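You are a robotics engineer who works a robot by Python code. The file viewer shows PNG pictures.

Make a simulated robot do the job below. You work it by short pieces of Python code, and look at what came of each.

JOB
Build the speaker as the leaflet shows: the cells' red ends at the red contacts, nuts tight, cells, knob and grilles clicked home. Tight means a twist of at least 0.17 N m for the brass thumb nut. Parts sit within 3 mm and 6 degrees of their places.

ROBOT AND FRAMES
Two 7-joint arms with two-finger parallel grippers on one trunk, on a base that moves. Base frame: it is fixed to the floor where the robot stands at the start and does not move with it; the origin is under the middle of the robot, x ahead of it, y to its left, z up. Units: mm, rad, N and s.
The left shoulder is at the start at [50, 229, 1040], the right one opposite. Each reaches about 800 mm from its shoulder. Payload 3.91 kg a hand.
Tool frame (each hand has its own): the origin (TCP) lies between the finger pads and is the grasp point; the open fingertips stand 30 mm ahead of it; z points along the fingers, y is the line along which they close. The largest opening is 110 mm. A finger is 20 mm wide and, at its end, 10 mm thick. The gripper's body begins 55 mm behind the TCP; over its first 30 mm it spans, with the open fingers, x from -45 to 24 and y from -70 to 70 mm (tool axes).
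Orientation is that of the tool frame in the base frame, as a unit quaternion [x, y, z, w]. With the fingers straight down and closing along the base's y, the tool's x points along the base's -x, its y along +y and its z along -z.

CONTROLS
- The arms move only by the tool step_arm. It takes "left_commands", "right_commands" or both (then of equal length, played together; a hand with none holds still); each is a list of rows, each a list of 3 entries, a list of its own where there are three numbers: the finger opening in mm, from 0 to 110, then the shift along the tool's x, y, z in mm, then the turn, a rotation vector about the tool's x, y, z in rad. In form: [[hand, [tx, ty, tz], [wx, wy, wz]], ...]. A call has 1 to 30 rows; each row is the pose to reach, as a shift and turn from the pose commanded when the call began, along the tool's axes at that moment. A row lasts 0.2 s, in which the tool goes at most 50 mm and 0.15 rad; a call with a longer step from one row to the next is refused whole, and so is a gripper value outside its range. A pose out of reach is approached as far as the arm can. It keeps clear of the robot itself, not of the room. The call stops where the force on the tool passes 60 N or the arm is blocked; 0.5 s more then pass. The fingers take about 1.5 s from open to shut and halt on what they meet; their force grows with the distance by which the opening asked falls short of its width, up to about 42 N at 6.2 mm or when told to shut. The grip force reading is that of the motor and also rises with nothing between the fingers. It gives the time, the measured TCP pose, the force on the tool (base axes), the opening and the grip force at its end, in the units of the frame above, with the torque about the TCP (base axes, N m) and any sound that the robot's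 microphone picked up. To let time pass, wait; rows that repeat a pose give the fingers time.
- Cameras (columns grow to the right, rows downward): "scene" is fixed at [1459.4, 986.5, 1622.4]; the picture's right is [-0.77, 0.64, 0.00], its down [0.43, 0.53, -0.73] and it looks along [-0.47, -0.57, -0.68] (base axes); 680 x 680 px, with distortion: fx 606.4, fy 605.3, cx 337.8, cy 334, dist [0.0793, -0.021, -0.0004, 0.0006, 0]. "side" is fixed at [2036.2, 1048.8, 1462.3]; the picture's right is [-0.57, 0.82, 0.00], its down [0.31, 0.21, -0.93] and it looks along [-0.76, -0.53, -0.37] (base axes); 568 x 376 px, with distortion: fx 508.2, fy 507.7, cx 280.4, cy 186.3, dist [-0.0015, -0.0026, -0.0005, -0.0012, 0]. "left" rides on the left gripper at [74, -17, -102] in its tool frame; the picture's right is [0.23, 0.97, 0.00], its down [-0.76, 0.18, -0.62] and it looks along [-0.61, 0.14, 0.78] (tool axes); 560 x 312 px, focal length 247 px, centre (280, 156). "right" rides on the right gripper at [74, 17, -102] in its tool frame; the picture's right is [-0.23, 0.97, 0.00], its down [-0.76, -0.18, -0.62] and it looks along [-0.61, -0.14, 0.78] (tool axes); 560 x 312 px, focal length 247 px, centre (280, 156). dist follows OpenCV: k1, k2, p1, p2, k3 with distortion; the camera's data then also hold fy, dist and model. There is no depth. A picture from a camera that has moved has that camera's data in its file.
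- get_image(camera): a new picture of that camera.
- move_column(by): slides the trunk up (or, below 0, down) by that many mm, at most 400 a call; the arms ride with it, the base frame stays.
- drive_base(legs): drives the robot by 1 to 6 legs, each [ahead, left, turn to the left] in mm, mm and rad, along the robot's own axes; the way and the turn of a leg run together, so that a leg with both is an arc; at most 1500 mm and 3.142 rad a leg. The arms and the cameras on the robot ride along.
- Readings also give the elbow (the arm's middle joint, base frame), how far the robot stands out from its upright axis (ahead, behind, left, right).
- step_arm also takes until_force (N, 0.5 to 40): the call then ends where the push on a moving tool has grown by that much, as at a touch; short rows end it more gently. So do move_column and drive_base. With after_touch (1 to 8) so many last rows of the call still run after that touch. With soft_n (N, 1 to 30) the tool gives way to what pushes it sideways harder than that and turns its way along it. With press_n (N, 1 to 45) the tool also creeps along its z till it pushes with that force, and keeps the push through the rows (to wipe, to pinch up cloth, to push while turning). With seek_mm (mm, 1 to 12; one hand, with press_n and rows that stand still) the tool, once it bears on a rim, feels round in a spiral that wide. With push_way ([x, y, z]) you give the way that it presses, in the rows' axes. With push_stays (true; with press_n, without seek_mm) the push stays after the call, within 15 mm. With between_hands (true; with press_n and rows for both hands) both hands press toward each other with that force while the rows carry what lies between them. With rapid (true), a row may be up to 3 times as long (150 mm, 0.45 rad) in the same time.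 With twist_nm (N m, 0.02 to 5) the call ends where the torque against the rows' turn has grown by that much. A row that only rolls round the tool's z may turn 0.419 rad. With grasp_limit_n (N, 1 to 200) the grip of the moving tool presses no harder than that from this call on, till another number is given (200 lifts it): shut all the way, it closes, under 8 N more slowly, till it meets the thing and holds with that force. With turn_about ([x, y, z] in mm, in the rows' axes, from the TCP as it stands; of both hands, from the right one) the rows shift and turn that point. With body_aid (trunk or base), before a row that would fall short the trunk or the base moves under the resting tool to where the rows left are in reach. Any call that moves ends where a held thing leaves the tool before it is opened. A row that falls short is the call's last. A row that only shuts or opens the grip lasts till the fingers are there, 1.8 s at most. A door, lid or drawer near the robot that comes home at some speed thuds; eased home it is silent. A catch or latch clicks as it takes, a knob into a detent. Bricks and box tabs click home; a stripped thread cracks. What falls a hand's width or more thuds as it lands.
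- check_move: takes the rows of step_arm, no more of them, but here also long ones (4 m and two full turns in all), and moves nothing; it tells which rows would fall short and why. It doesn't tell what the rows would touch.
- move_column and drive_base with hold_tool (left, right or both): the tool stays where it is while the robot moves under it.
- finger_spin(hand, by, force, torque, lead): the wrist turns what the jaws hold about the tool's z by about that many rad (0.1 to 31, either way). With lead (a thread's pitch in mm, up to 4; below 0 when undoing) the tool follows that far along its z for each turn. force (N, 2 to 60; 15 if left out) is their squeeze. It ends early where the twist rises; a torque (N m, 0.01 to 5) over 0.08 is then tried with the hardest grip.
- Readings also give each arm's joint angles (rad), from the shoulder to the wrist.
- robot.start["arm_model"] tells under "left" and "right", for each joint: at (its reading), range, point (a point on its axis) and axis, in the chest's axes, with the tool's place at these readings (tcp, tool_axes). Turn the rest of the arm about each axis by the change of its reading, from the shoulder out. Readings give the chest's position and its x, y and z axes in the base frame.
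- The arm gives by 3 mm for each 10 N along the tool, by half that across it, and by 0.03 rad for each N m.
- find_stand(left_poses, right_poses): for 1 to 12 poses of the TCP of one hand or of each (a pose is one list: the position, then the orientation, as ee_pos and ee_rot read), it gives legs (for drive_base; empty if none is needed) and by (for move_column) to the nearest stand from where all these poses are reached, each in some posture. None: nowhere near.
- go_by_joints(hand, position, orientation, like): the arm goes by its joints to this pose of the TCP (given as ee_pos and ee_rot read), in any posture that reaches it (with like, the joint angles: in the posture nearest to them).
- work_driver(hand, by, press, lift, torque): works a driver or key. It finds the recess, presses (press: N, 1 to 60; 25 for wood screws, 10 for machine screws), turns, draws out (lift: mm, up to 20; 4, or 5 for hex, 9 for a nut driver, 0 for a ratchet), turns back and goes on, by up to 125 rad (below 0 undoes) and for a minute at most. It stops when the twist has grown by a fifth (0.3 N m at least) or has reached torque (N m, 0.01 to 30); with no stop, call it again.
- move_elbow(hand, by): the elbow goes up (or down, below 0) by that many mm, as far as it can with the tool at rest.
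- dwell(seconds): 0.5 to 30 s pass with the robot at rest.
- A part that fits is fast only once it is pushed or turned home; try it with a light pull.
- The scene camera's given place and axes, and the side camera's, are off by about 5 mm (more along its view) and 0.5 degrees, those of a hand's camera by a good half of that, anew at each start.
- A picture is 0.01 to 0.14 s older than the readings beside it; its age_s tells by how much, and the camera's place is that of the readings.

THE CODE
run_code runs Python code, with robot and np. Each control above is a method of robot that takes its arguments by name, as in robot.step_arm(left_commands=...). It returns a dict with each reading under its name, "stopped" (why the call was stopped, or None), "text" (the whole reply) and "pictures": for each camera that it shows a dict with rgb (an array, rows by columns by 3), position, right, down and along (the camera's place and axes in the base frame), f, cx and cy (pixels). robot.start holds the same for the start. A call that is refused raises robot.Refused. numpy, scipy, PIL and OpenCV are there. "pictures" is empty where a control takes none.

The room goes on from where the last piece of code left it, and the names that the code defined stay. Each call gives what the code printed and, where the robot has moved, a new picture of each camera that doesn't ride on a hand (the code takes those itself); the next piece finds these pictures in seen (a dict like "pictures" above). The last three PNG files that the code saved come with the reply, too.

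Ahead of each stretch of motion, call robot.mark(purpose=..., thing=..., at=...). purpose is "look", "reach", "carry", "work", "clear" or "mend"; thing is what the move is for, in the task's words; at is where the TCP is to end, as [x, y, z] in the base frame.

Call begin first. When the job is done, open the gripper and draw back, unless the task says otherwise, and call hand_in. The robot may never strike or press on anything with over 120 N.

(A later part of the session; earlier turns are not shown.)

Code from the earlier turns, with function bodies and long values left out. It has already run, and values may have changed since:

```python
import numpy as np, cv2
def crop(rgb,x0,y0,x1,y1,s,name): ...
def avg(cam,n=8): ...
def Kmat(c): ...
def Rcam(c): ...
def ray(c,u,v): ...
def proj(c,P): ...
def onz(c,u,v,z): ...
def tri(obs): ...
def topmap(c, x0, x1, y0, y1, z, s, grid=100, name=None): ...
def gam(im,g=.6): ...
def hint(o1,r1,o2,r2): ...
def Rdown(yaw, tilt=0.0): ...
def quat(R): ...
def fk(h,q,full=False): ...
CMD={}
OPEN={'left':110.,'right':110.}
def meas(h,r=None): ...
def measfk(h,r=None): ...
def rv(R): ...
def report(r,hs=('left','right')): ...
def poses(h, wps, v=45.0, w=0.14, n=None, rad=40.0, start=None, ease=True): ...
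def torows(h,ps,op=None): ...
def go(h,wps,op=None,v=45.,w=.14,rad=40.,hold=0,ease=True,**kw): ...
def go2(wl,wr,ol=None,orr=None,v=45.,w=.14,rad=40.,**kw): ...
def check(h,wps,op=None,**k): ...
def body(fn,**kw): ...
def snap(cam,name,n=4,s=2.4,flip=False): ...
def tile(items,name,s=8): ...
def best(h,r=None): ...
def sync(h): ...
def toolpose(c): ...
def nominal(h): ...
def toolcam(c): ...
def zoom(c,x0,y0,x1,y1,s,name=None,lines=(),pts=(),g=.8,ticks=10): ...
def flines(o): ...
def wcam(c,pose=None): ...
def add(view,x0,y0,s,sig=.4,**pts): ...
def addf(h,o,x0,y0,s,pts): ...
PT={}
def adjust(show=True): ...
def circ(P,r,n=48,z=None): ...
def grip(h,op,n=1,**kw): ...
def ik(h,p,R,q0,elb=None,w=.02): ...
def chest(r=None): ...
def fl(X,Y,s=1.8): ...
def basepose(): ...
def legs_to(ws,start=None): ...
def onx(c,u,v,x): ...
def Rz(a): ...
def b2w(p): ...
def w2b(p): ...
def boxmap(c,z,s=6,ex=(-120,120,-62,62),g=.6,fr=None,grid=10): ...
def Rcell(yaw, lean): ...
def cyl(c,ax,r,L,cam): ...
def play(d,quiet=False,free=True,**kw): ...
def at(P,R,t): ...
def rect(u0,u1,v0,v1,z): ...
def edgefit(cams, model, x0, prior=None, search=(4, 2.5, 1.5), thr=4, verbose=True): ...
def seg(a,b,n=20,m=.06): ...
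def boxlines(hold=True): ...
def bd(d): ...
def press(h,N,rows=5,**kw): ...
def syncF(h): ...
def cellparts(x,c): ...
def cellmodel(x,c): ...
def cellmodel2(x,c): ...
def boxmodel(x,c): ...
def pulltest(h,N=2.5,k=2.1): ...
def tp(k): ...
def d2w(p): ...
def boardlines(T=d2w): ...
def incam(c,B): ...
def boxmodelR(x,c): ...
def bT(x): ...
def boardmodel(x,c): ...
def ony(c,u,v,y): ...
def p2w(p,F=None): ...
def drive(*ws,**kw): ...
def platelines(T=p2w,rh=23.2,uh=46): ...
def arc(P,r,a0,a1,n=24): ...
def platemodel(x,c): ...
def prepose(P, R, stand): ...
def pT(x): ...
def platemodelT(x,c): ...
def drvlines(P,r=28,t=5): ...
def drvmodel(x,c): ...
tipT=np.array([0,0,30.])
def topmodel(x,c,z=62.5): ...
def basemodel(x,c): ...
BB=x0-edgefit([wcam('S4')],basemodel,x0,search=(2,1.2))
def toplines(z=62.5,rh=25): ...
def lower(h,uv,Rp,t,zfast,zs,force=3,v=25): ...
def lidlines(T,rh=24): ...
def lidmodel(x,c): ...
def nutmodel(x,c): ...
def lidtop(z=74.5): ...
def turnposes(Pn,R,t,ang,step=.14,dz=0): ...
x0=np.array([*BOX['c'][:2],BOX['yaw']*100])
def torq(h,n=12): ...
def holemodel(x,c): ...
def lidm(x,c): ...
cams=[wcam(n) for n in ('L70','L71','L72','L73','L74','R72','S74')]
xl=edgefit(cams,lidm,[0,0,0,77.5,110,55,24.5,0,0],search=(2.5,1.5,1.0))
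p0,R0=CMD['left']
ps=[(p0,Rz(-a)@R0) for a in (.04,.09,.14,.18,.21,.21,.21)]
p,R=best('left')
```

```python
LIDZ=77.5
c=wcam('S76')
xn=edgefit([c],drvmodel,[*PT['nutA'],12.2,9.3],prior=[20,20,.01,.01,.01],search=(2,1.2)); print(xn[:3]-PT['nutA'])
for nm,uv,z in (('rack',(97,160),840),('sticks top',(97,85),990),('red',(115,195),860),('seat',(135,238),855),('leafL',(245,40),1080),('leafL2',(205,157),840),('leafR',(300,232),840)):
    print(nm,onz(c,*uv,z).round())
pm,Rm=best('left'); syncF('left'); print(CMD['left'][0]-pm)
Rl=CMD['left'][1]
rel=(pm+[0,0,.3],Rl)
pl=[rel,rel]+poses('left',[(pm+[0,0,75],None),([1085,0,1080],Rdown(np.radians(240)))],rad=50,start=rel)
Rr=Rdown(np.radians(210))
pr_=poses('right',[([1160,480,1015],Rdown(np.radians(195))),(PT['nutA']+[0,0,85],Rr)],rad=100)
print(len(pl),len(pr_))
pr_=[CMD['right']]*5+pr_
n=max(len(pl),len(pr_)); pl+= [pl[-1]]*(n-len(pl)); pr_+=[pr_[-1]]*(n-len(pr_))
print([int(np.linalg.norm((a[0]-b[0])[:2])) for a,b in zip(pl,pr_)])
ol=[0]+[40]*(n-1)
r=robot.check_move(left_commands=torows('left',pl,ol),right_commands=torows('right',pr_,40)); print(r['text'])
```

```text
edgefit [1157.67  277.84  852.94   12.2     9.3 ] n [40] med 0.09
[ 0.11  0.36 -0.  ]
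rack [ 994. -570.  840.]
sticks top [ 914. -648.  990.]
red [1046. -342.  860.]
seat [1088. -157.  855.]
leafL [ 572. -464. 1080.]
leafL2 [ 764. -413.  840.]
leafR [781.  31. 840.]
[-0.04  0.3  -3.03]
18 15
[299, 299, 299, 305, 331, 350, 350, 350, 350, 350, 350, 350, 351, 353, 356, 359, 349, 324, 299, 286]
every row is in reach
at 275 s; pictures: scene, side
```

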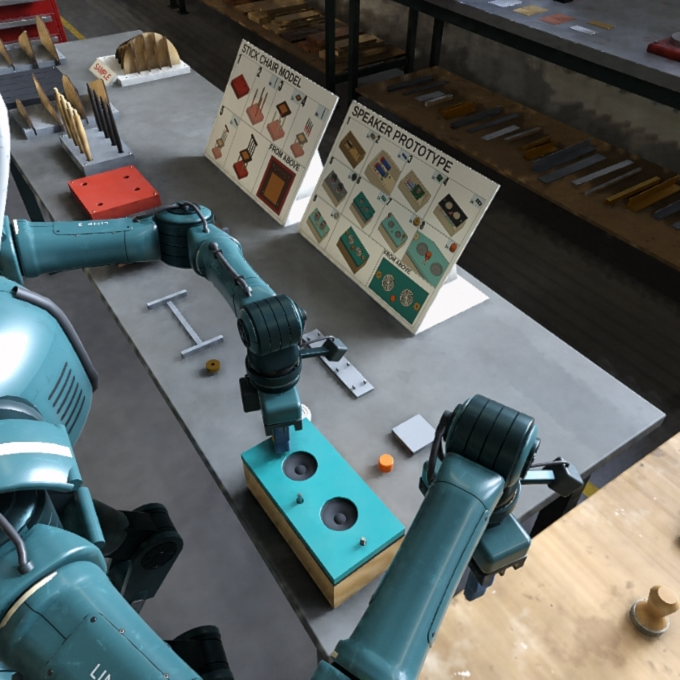

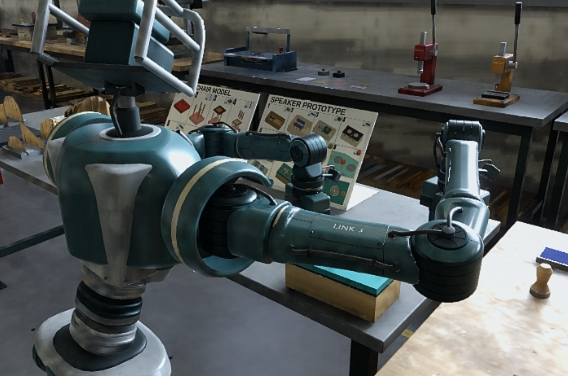

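```python
robot.mark(purpose='clear',thing='brass thumb nut on the left stud',at=[float(a) for a in pm+[0,0,60]])
pl=[CMD['left']]+poses('left',[(pm+[0,0,60],None)],v=30)
r=play({'left':(pl,40)})
if not r['stopped']:
    pl=poses('left',[([1085,0,1080],Rdown(np.radians(240)))])
    pr_=[CMD['right']]+poses('right',[([1160,480,1015],Rdown(np.radians(195))),(PT['nutA']+[0,0,85],Rr)],rad=100)
    n=max(len(pl),len(pr_)); pl+= [pl[-1]]*(n-len(pl)); pr_+=[pr_[-1]]*(n-len(pr_))
    print([int(np.linalg.norm((a[0]-b[0])[:2])) for a,b in zip(pl,pr_)])
    r=robot.check_move(left_commands=torows('left',pl,40),right_commands=torows('right',pr_,40)); print(r['text'])
    if 'every row' in r['text']:
        robot.mark(purpose='reach',thing='second brass thumb nut',at=[float(a) for a in PT['nutA']+[0,0,21.5]])
        r=play({'left':(pl,40),'right':(pr_,40)})
        snap('right','R77',s=2.4); snap('scene','S77',s=0)
        xn=edgefit([wcam('R77'),wcam('S76')],drvmodel,[*PT['nutA'],12.2,9.3],search=(4,2,1.2))
        u,v=proj(wcam('R77'),xn[:3])[0].astype(int)
        zoom(wcam('R77'),u-40,v-35,u+40,v+35,12,'a.png',lines=drvlines(xn[:3],*xn[3:]))
```

```text
t 277.6 stopped: None | base [1524.8, 360.5, 2.972] chest [1521.6, 359.8, 1127.2] out [529.0, 295.0, 295.0, 581.0]
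   left joints allow a turn about the tool's z of : [1.047, -4.887]
   stops so far : 1
  left pos [1188.3  531.1 1012.8] d_cmd [-0.18  0.92  0.7 ] fk-cmd [-0.68  0.06  0.43] rot err(mrad) [ -4.  -4. -10.] 
     F [0.6, 0.4, -0.4] T [0.01, 0.04, -0.02] open 40.3 grip 0.0 q [1.641, -0.08, -1.403, 1.534, 1.649, -1.738, -1.805] elbow [1138.4, 240.1, 1153.0]
[320, 341, 341, 342, 343, 344, 345, 346, 348, 351, 354, 358, 348, 324, 299, 286]
every row is in reach
t 281.3 stopped: None | base [1524.8, 360.5, 2.972] chest [1523.4, 361.0, 1129.8] out [439.0, 295.0, 592.0, 295.0]
   left joints allow a turn about the tool's z of : [1.396, -4.363]
   right joints allow a turn about the tool's z of : [2.094, -3.84]
   stops so far : 1
  left pos [1082.5   -1.6 1079.1] d_cmd [-2.5 -1.6 -0.9] fk-cmd [-1.42 -0.26 -0.86] rot err(mrad) [ 1. -2. -4.] 
     F [-0.1, 0.4, -0.3] T [-0.02, 0.0, -0.02] open 40.3 grip 0.1 q [1.717, 1.408, -1.279, 1.824, 1.714, -1.988, -1.48] elbow [1310.3, -139.8, 1147.4]
  right pos [1157.6  276.   937.7] d_cmd [ 0.04 -1.48 -0.24] fk-cmd [ 0.37 -1.54  0.04] rot err(mrad) [-2. -1. -4.] 
     F [-0.4, -0.9, -1.0] T [0.02, 0.03, -0.03] open 40.3 grip 0.0 q [1.52, -0.178, -1.529, 1.48, -1.625, 1.616, 0.96] elbow [1201.5, 572.6, 1114.5]
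edgefit [1158.21  277.4   852.99   12.05    9.43] n [41, 41] med 0.18
at 281 s; pictures: scene, side, R77.png, a.png
```

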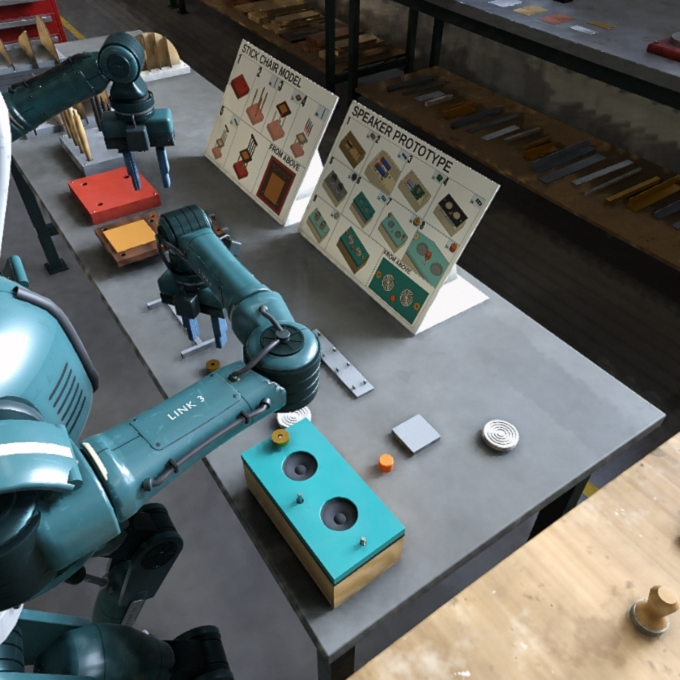

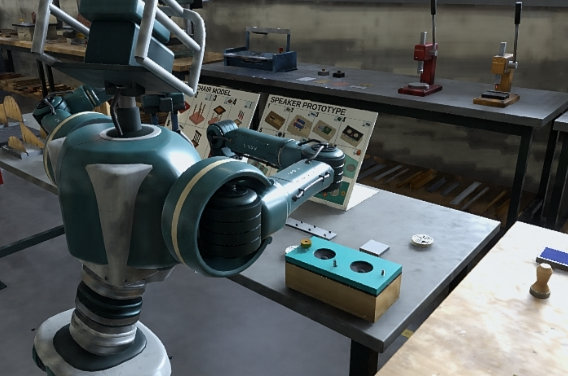

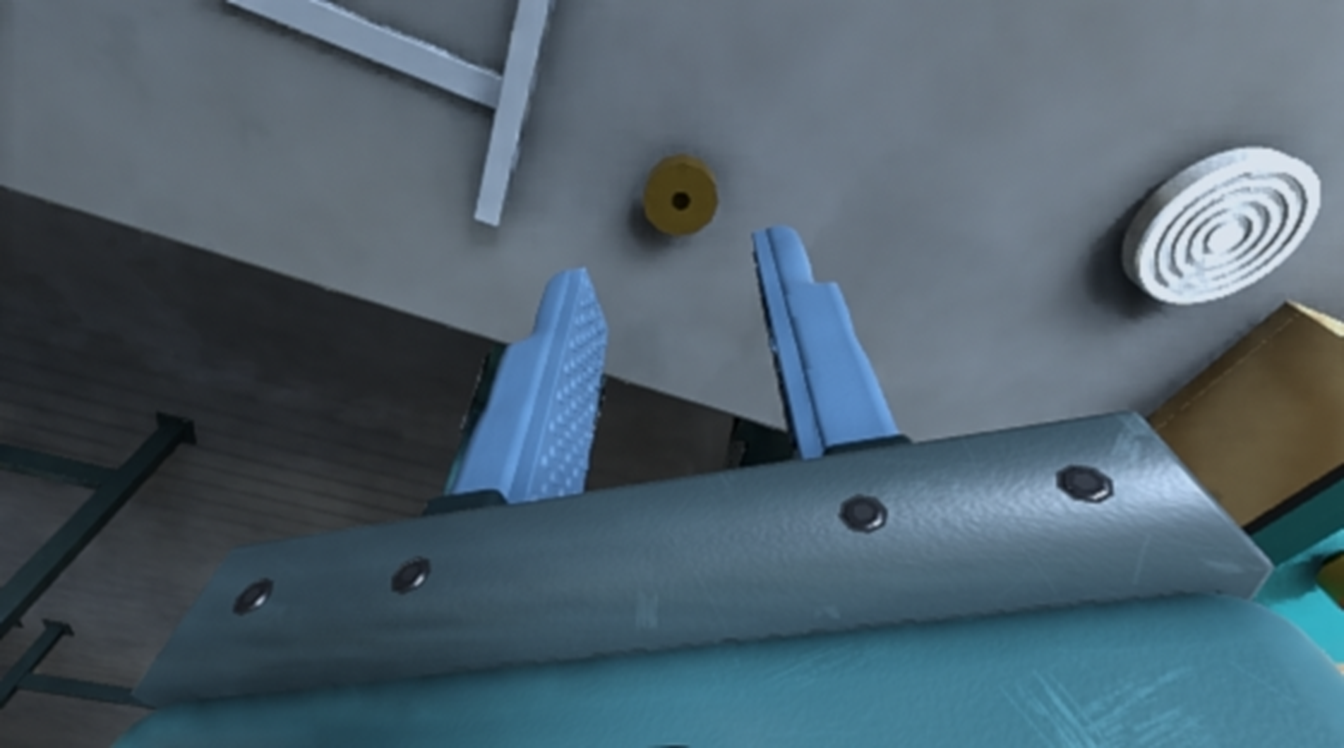

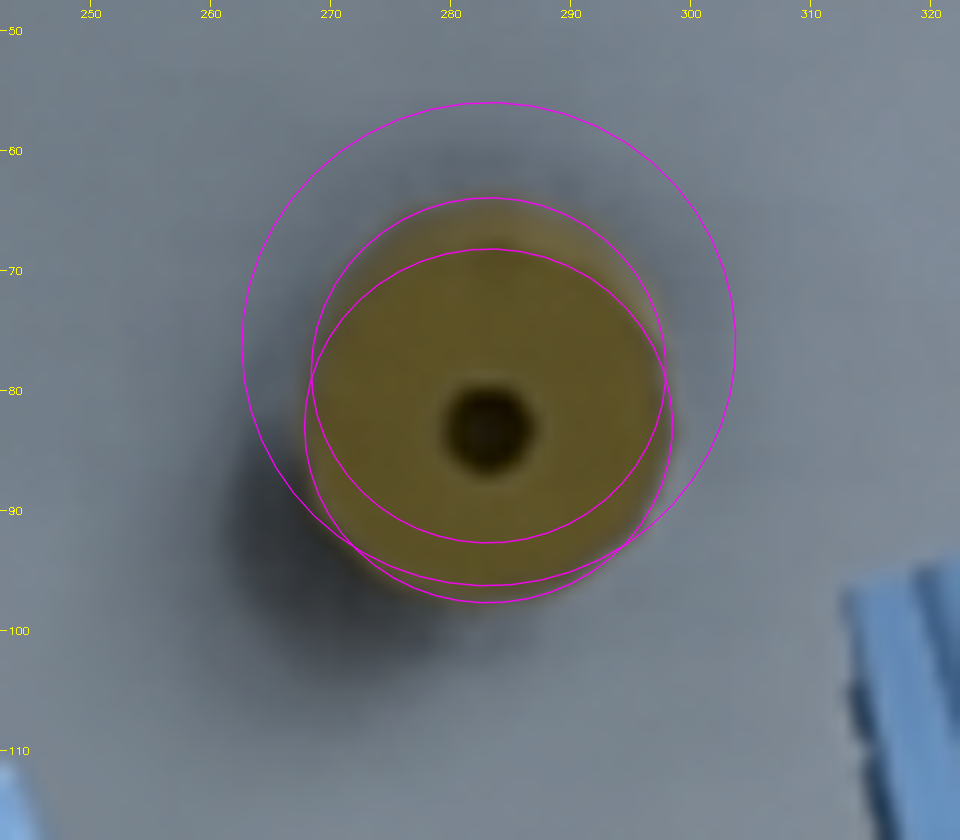

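```python
snap('side','D77',s=0); zoom(wcam('D77'),275,225,445,330,7,'b.png',g=.7)
PT['nutA']=xn[:3].copy()
r=go('right',[(PT['nutA']+[0,0,21],Rr)],v=25)
snap('right','R78',s=0)
p,R=best('right')
y=edgefit([wcam('R78')],drvmodel,[*PT['nutA'],12.1,9.4],prior=[20,20,.01,1,1],search=(3,2,1.2)); e=R.T@(y[:3]-p); print('nut in tool',e)
zoom(wcam('R78'),220,70,350,180,8,'a.png',lines=drvlines(y[:3],*y[3:])[:2])
if not r['stopped'] and abs(e[0])<.8 and abs(e[1])<2:
    r=grip('right',0,grasp_limit_n=20)
    snap('right','R79',s=0); zoom(wcam('R79'),220,70,350,180,8,'c.png')
```

```text
t 282.7 stopped: None | base [1524.8, 360.5, 2.972] chest [1523.4, 360.9, 1129.8] out [438.0, 295.0, 592.0, 295.0]
   right joints allow a turn about the tool's z of : [2.094, -3.84]
   stops so far : 1
  right pos [1158.3  278.5  874.1] d_cmd [0.09 1.1  0.11] fk-cmd [ 0.63  0.59 -0.57] rot err(mrad) [ 0. -0. -4.] 
     F [0.8, -0.1, -0.3] T [0.03, -0.01, 0.0] open 40.3 grip 0.1 q [1.421, -0.173, -1.639, 1.466, -1.714, 1.515, 0.955] elbow [1208.2, 571.4, 1083.4]
edgefit [1157.43  278.27  852.99   12.29    9.15] n [43] med 0.13
nut in tool [ 0.97  0.57 20.77]
at 283 s; pictures: scene, side, b.png, a.png
```

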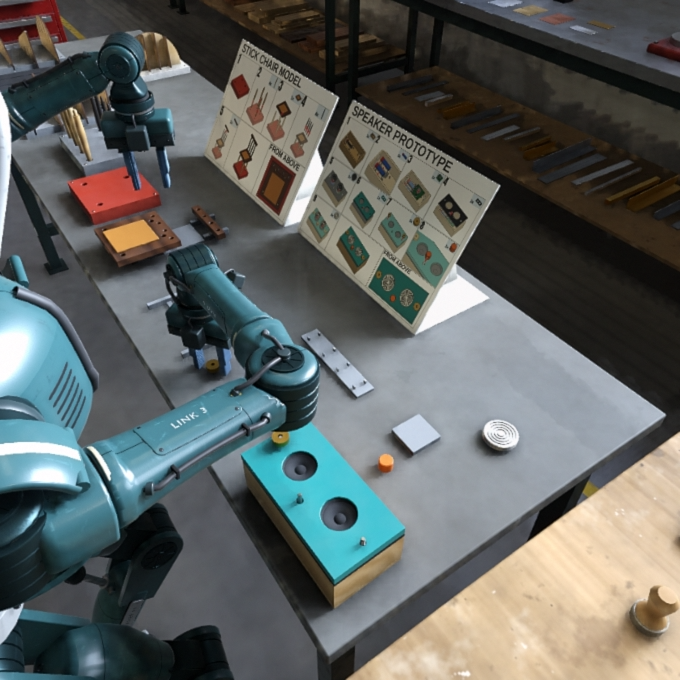

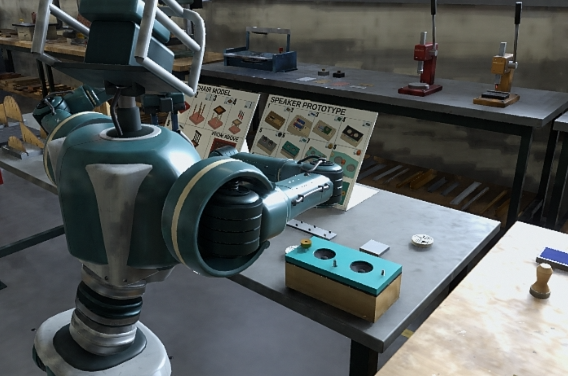

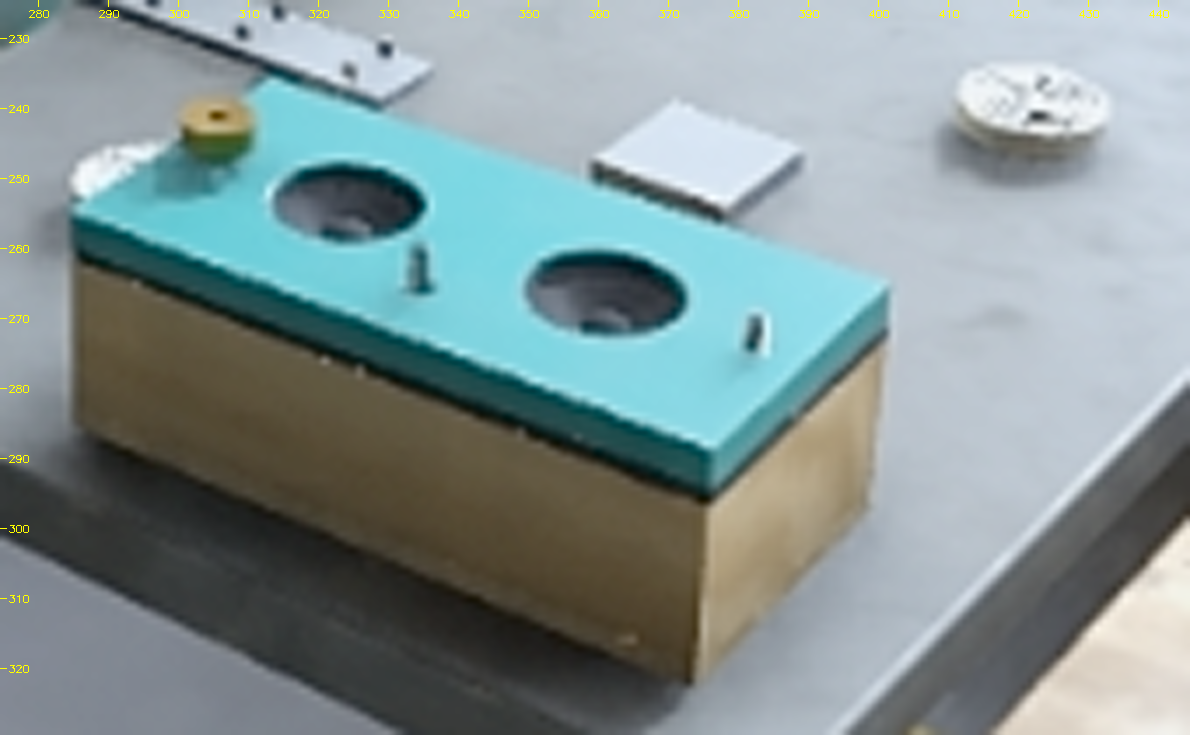

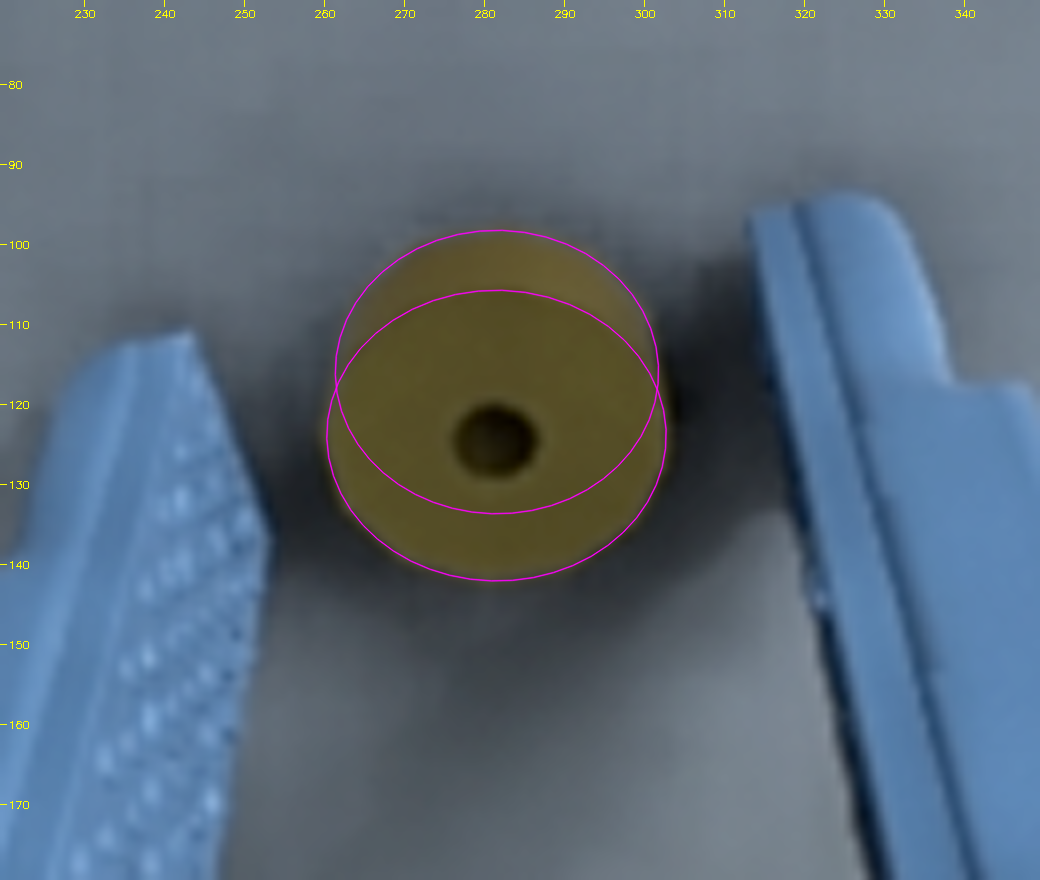

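```python
p0,R0=CMD['right']; g=(p0+R0@[.6,0,0],R0)
r=play({'right':([g,g],0)},grasp_limit_n=20)
snap('right','R79',s=0); p,R=best('right')
y=edgefit([wcam('R79')],drvmodel,[*y[:3],12.25,9.3],prior=[20,20,.01,.1,.1],search=(2,1.2)); e=R.T@(y[:3]-p); print('nut in tool',e)
zoom(wcam('R79'),220,70,350,180,8,'a.png',lines=drvlines(y[:3],*y[3:])[:2])
if 21<r['right_opening']<25.5:
    n2top=e.copy(); n2b=e+[0,0,13]
    over=at(b2w([94,0,112]),Rr,n2b)
    wps=[(p+[0,20,110],None),(over[0]+[0,-50,8],None),over]
    r=check('right',wps)
    if 'every row' in r['text']:
        robot.mark(purpose='carry',thing='second brass thumb nut',at=[float(a) for a in at(b2w([94,0,82]),Rr,n2b)[0]])
        r=go('right',wps,rad=60)
        snap('right','R80',s=2.4); snap('scene','S80',s=0)
        zoom(wcam('R80'),220,50,350,160,8,'b.png',lines=[circ(b2w([94,0,88]),2),circ(b2w([94,0,77.5]),3)])
```

```text
t 284.3 stopped: None | base [1524.8, 360.5, 2.972] chest [1523.4, 360.9, 1129.8] out [438.0, 295.0, 592.0, 295.0]
   right joints allow a turn about the tool's z of : [2.094, -3.84]
   stops so far : 1
  right pos [1158.1  277.9  873.9] d_cmd [0.15 0.18 0.08] fk-cmd [ 0.92 -0.34  0.21] rot err(mrad) [-0. -0.  2.] 
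     F [-0.2, -0.5, 0.1] T [0.0, 0.02, -0.02] open 23.9 grip 20.3 q [1.421, -0.175, -1.637, 1.463, -1.712, 1.517, 0.953] elbow [1205.8, 572.5, 1082.4]
edgefit [1157.99  277.6   852.99   12.25    9.3 ] n [41] med 0.18
nut in tool [ 0.47  0.21 20.98]
check 14 rows: every row is in reach
t 287.7 stopped: None | base [1524.8, 360.5, 2.972] chest [1523.4, 360.9, 1129.8] out [472.0, 295.0, 592.0, 578.0]
   right joints allow a turn about the tool's z of : [2.793, -3.142]
   stops so far : 1
  right pos [1199.1  718.5  988.6] d_cmd [-0.89  0.04  2.32] fk-cmd [ 0.33 -0.89  2.32] rot err(mrad) [ 0. -0.  0.] 
     F [0.3, 0.0, -0.5] T [0.0, 0.03, -0.03] open 23.9 grip 20.7 q [1.485, 1.211, -1.302, 2.096, -1.503, 1.749, 0.192] elbow [1432.7, 897.6, 1124.4]
at 288 s; pictures: scene, side, a.png, R80.png, b.png
```

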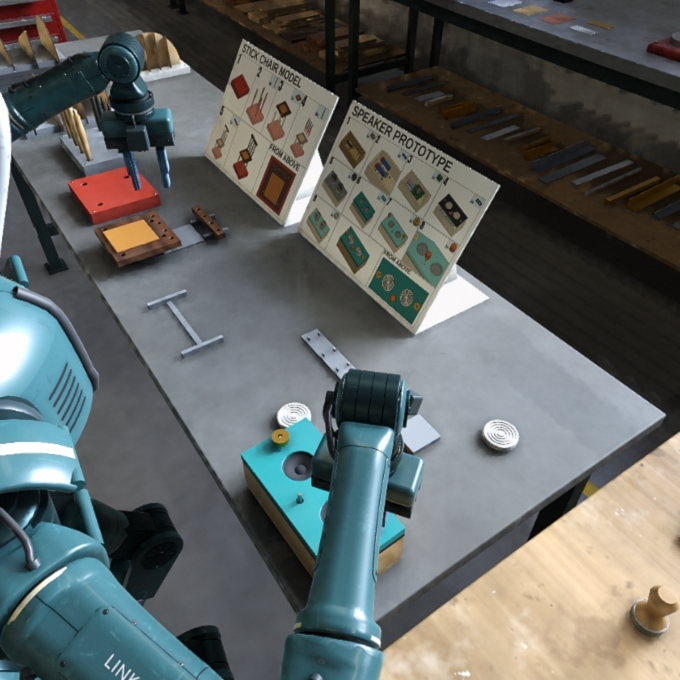

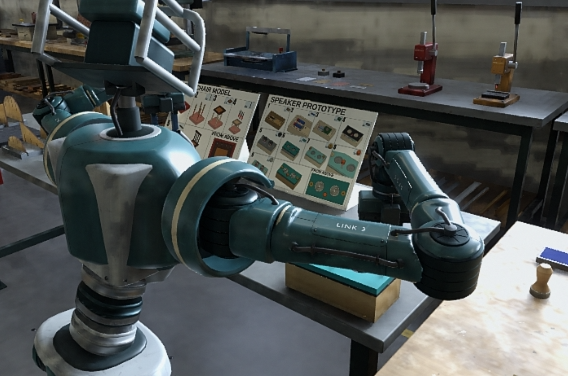

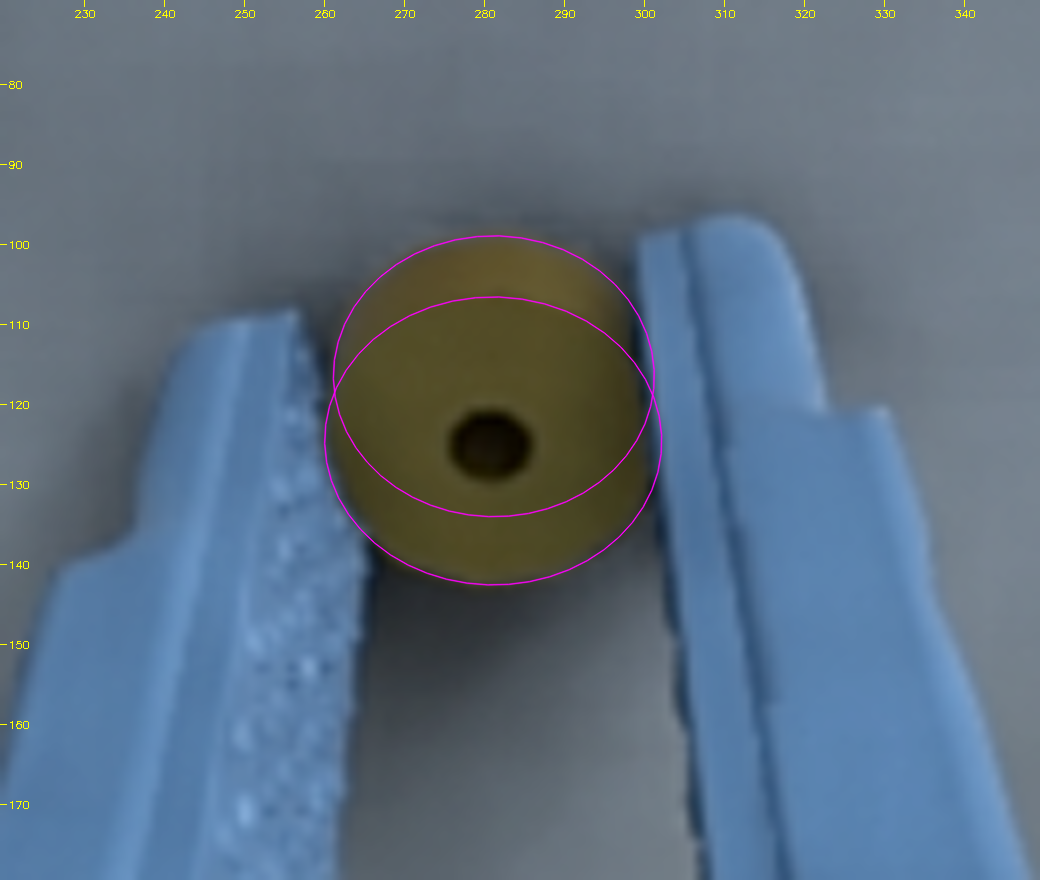

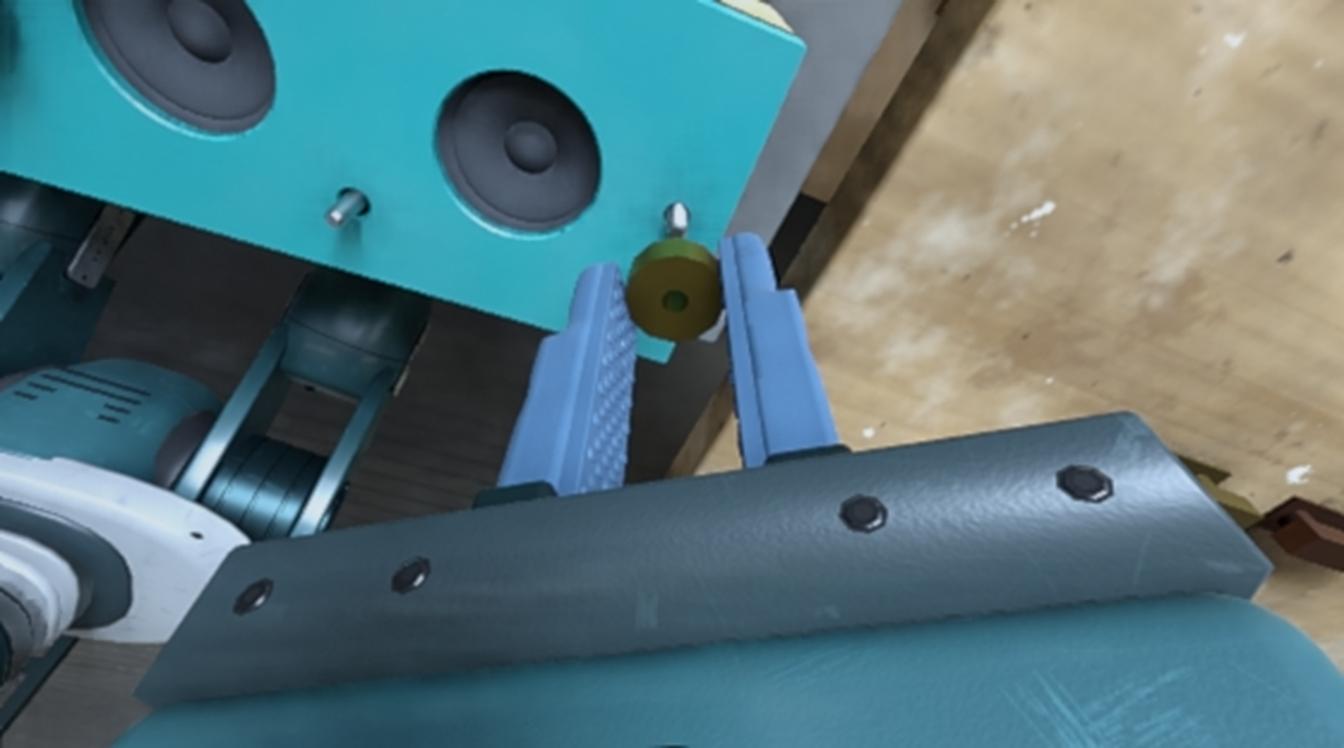

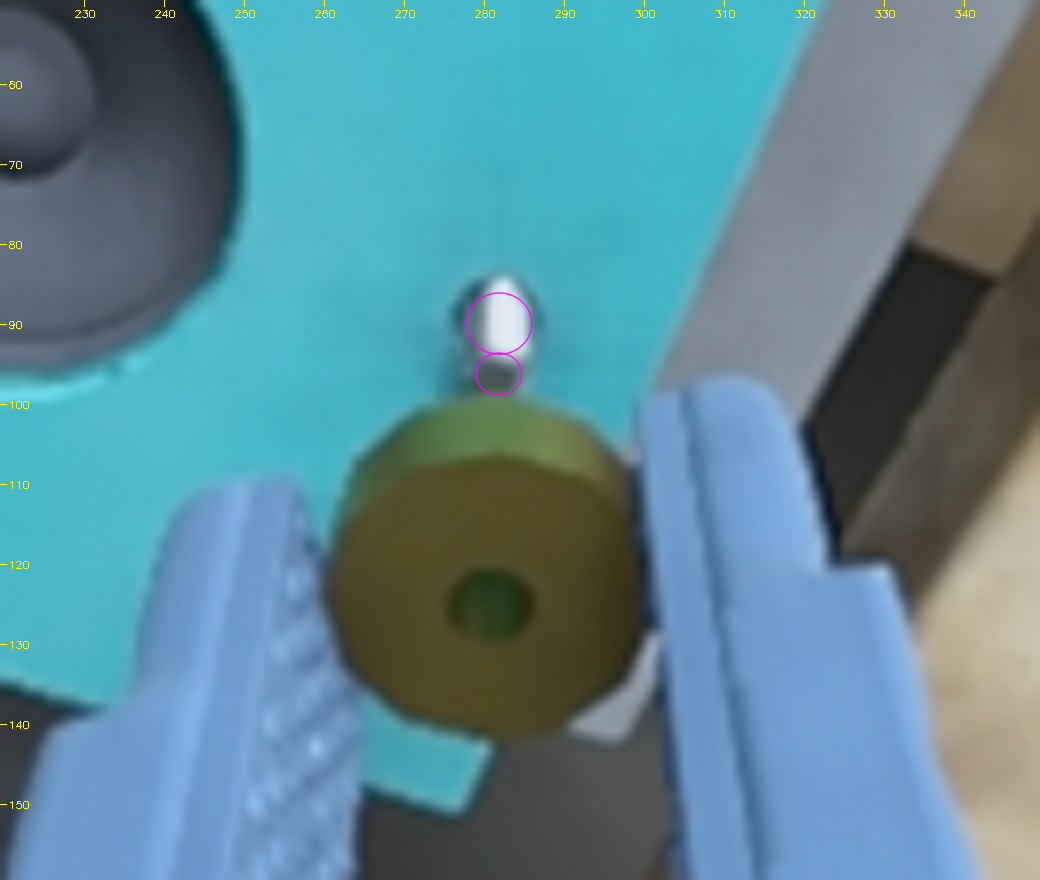

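```python
print(w2b(onz(wcam('R80'),281.7,96.4,b2w([0,0,88])[2])))
e=lower('right',[94,-.1],Rr,n2b,93,[91,89,87.5,86,84.5,83,81.5,80],force=3,v=15)
snap('right','R81',s=0); zoom(wcam('R81'),220,60,350,170,8,'b.png',lines=[circ(b2w([94,0,88]),2)])
```

```text
[93.92 -0.13 88.  ]
above [92.8  -0.05 92.28]
t 289.8 stopped: stopped in row 4 (right hand): the force on the tool changed by as much as was asked; the commanded pose now lies on the row's line, as far along as the tool got | base [1524.8, 360.5, 2.972] chest [1523.5, 360.9, 1129.7] out [473.0, 295.0, 592.0, 579.0]
   right joints allow a turn about the tool's z of : [2.793, -3.142]
   stops so far : 1
   stopped in row 4 (right hand) : the force on the tool changed by as much as was asked; the commanded pose now lies on the row's line, as far along as the tool got
  right pos [1198.6  718.4  963.7] d_cmd [-1.48 -0.25  9.42] fk-cmd [-0.46  0.02  9.06] rot err(mrad) [ 2. -1.  0.] 
     F [-0.4, 0.6, -0.6] T [0.01, -0.05, -0.03] open 23.9 grip 20.5 q [1.431, 1.22, -1.328, 2.101, -1.555, 1.691, 0.182] elbow [1438.7, 897.0, 1118.1]
at [94.05  0.86 89.24]
at 290 s; pictures: scene, side, b.png
```

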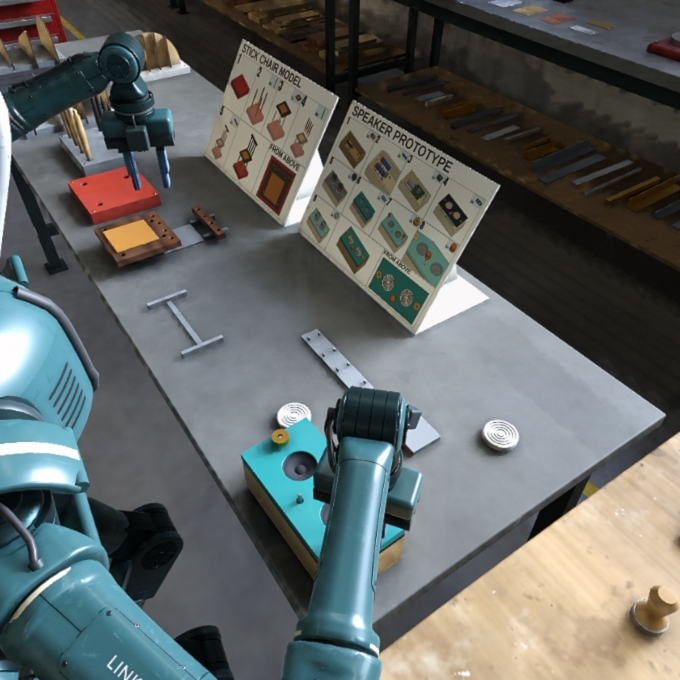

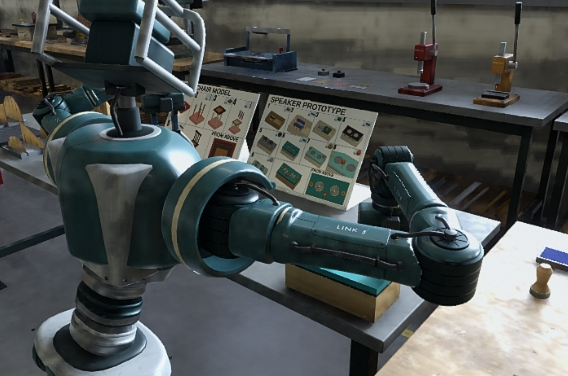

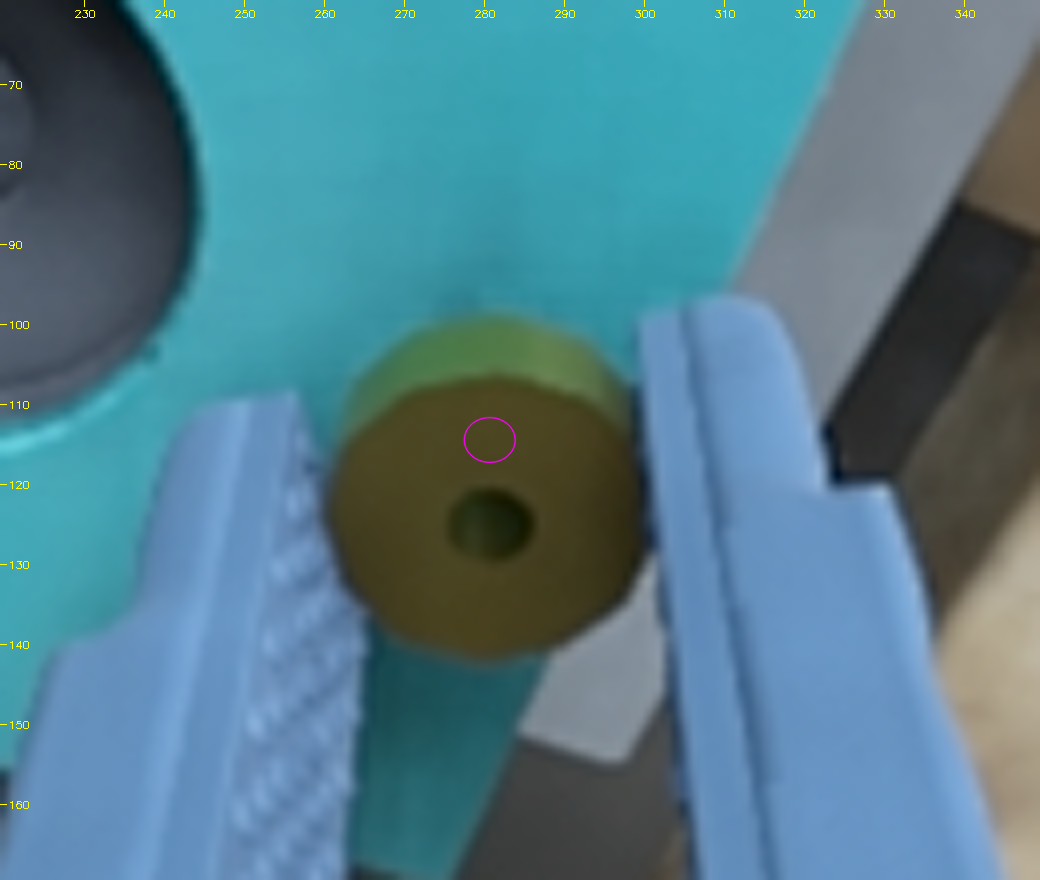

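```python
def lidfit(nm,pr=(5,5,1,3)):
    return edgefit([wcam(nm)],lidm,[-.2,-.3,1.,77.5,109.4,55.3,24.55,0,0],prior=[*pr,.001,.001,.001,.001,.001],search=(2.5,1.5,1.0))
a=lidfit('R80'); b=lidfit('R81')
def holefit(nm,u,pz=.001):
    y=edgefit([wcam(nm)],holemodel,[*b2w([u,0,77.5]),24.55],prior=[9,9,pz,.001],search=(2.5,1.5,1)); return w2b(y[:3])
print(holefit('R80',45),holefit('R81',45))
p,R=best('right'); print(w2b(p+R@n2b))
zoom(wcam('R81'),0,0,400,200,3.2,'a.png',lines=lidm(b,wcam('R81')),ticks=20)
```

```text
edgefit [ -0.3   -0.74   0.29  77.64 109.4   55.3   24.55  -0.     0.  ] n [70] med 0.13
edgefit [ -0.6   -0.85   0.15  77.54 109.4   55.3   24.55   0.     0.  ] n [68] med 0.17
edgefit [1197.1   668.91  917.8    24.55] n [30] med 0.12
edgefit [1197.19  668.62  917.8    24.55] n [28] med 0.11
[44.45 -0.72 77.5 ] [44.16 -0.83 77.5 ]
[94.05  0.86 89.24]
at 290 s; pictures: a.png
```

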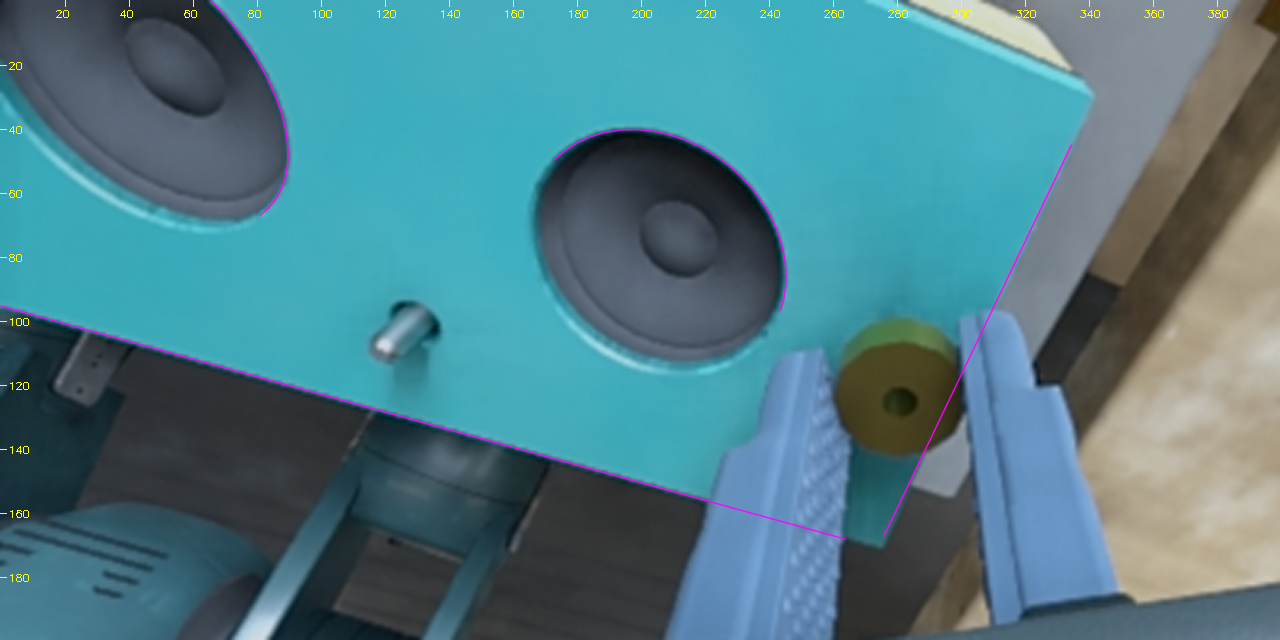

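```python
p0,R0=CMD['right']; d=bd([-.5,-1.35,0])
r=play({'right':([(p0+d+[0,0,-z],R0) for z in (0,.7,2,3.5,5,6.5,8,9.5,10.5)],None)},until_force=3)
p,R=best('right'); print(w2b(p+R@n2b))
snap('right','R82',s=0); print(holefit('R82',45)); zoom(wcam('R82'),220,60,350,170,8,'b.png',lines=[circ(b2w([94,0,88]),2)])
```

```text
t 291.9 stopped: stopped in row 8 (right hand): the force on the tool changed by as much as was asked; the commanded pose now lies on the row's line, as far along as the tool got | base [1524.8, 360.5, 2.972] chest [1523.4, 360.9, 1129.7] out [472.0, 295.0, 592.0, 579.0]
   right joints allow a turn about the tool's z of : [2.793, -3.142]
   stops so far : 1
   stopped in row 8 (right hand) : the force on the tool changed by as much as was asked; the commanded pose now lies on the row's line, as far along as the tool got
  right pos [1199.9  717.3  956.4] d_cmd [-0.53 -0.65  3.38] fk-cmd [1.25 1.26 2.76] rot err(mrad) [-0. -1.  0.] 
     F [0.4, 1.1, 0.7] T [0.01, -0.04, 0.0] open 23.9 grip 20.1 q [1.414, 1.227, -1.335, 2.108, -1.569, 1.676, 0.182] elbow [1439.0, 897.9, 1114.0]
[93.86 -0.9  81.81]
edgefit [1197.21  668.76  917.8    24.55] n [26] med 0.09
[44.3  -0.85 77.5 ]
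at 292 s; pictures: scene, side, b.png
```

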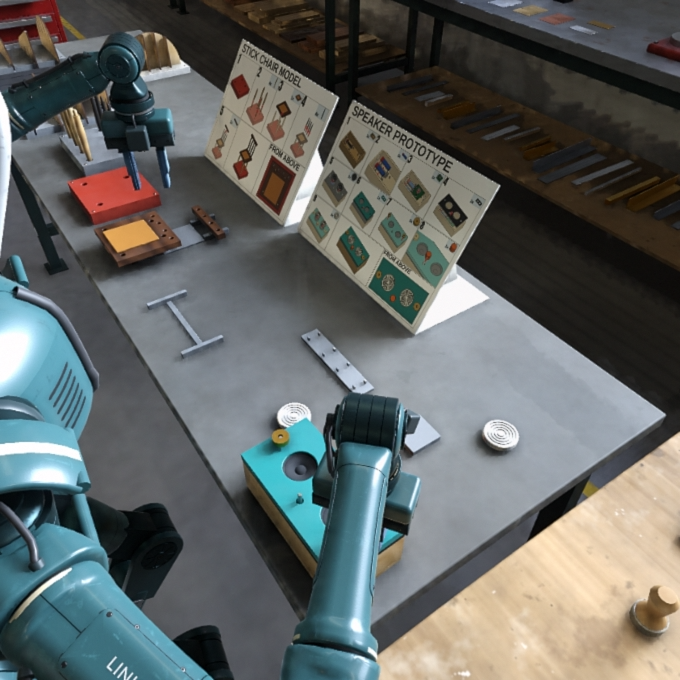

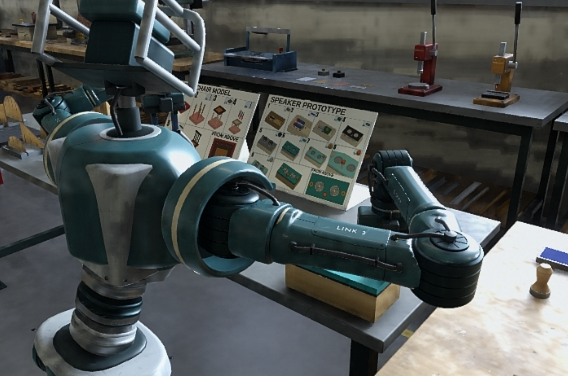

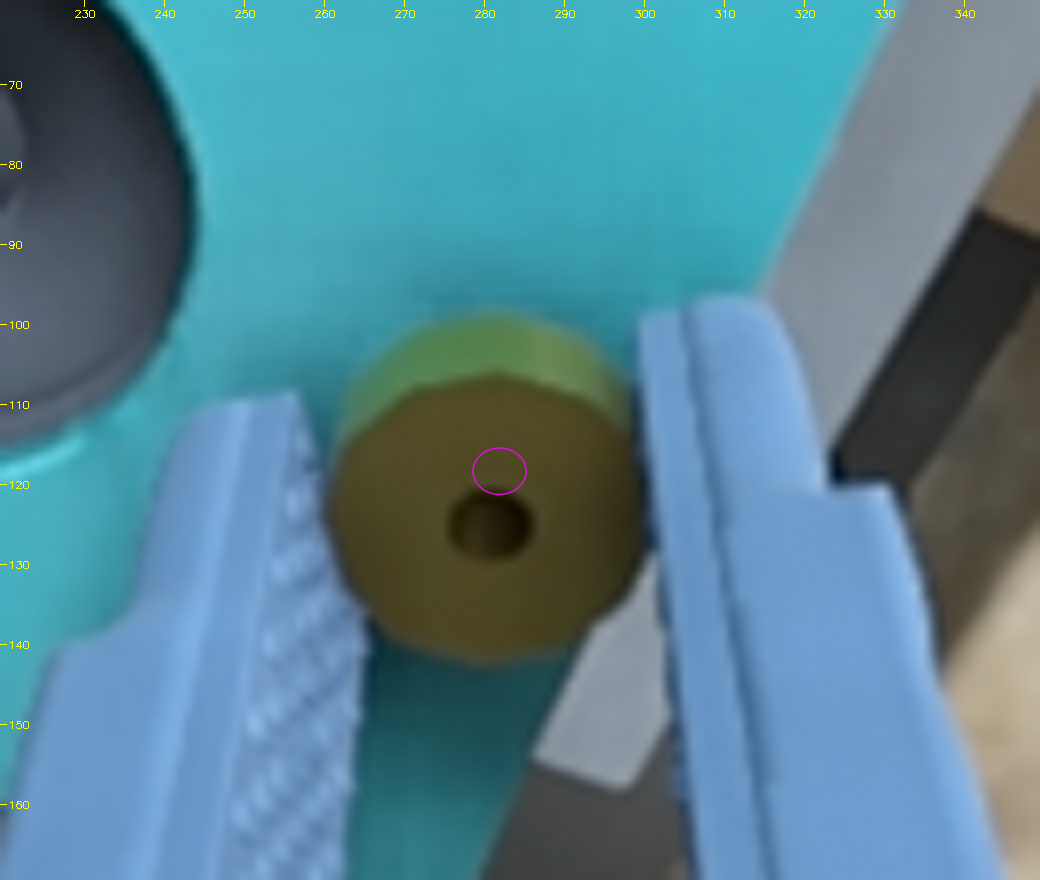

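```python
robot.mark(purpose='work',thing='brass thumb nut on the right stud',at=[float(a) for a in p-[0,0,4.2]])
r=body('finger_spin',hand='right',by=29,force=12,torque=.08,lead=1.0)
OPEN['right']=r['right_opening']
p,R=best('right'); print(w2b(p+R@tipT), R[:,2], np.degrees(np.arctan2(R[1,0],R[0,0])))
snap('right','R83',s=2.4); snap('scene','S83',s=0)
y=edgefit([wcam('R83')],drvmodel,[*b2w([93.8,-.6,90.6]),12.25,9.3],prior=[.5,.5,5,.01,.1],search=(3,2,1.2)); print(w2b(y[:3]),R.T@(y[:3]-p))
zoom(wcam('R83'),220,70,350,180,8,'b.png',lines=[circ(b2w([93.8,-.6,90.6]),12.2)])
print(edgefit([wcam('S83')],basemodel,x0,search=(2,1.2))+BB-x0)
```

```text
t 351.9 stopped: the twist at the wrist rose to the torque asked for | base [1524.8, 360.5, 2.972] chest [1523.4, 360.9, 1129.8] out [476.0, 295.0, 592.0, 574.0]
   left_mean force : [0.03, -0.27, 0.03]
   right_mean force : [0.3, 0.01, 0.02]
   stops so far : 1
   fingers rolled : 23.248
   strokes : 10
  left pos [1082.5   -1.7 1079.1] d_cmd [-0.54 -0.67 -0.  ] fk-cmd [0.54 0.67 0.  ] rot err(mrad) [0. 1. 1.] 
     F [0.3, 0.4, 0.2] T [-0.01, 0.03, 0.02] open 40.3 grip 0.1 q [1.717, 1.408, -1.279, 1.824, 1.714, -1.988, -1.48] elbow [1310.3, -139.8, 1147.4]
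  right pos [1199.6  719.3  951.8] d_cmd [-0.71  0.4   0.05] fk-cmd [ 0.71 -0.4  -0.05] rot err(mrad) [0. 1. 0.] 
     F [0.1, -0.5, 0.2] T [0.01, 0.01, 0.0] open 38.1 grip 0.1 q [0.932, 1.121, -0.775, 2.108, -1.696, 1.878, 0.387] elbow [1436.8, 883.7, 1054.7]
[94.47 -0.83 81.45] [ 0. -0. -1.] -162.6557538054273
edgefit [1200.33  719.16  931.9    12.25    9.29] n [41] med 0.17
[94.8  -0.81 91.6 ] [-0.1   0.29 19.84]
edgefit [1194.7   625.53  150.83] n [54] med 0.09
[ 0.57  0.14 -0.16]
at 352 s; pictures: scene, side, R83.png, b.png
```

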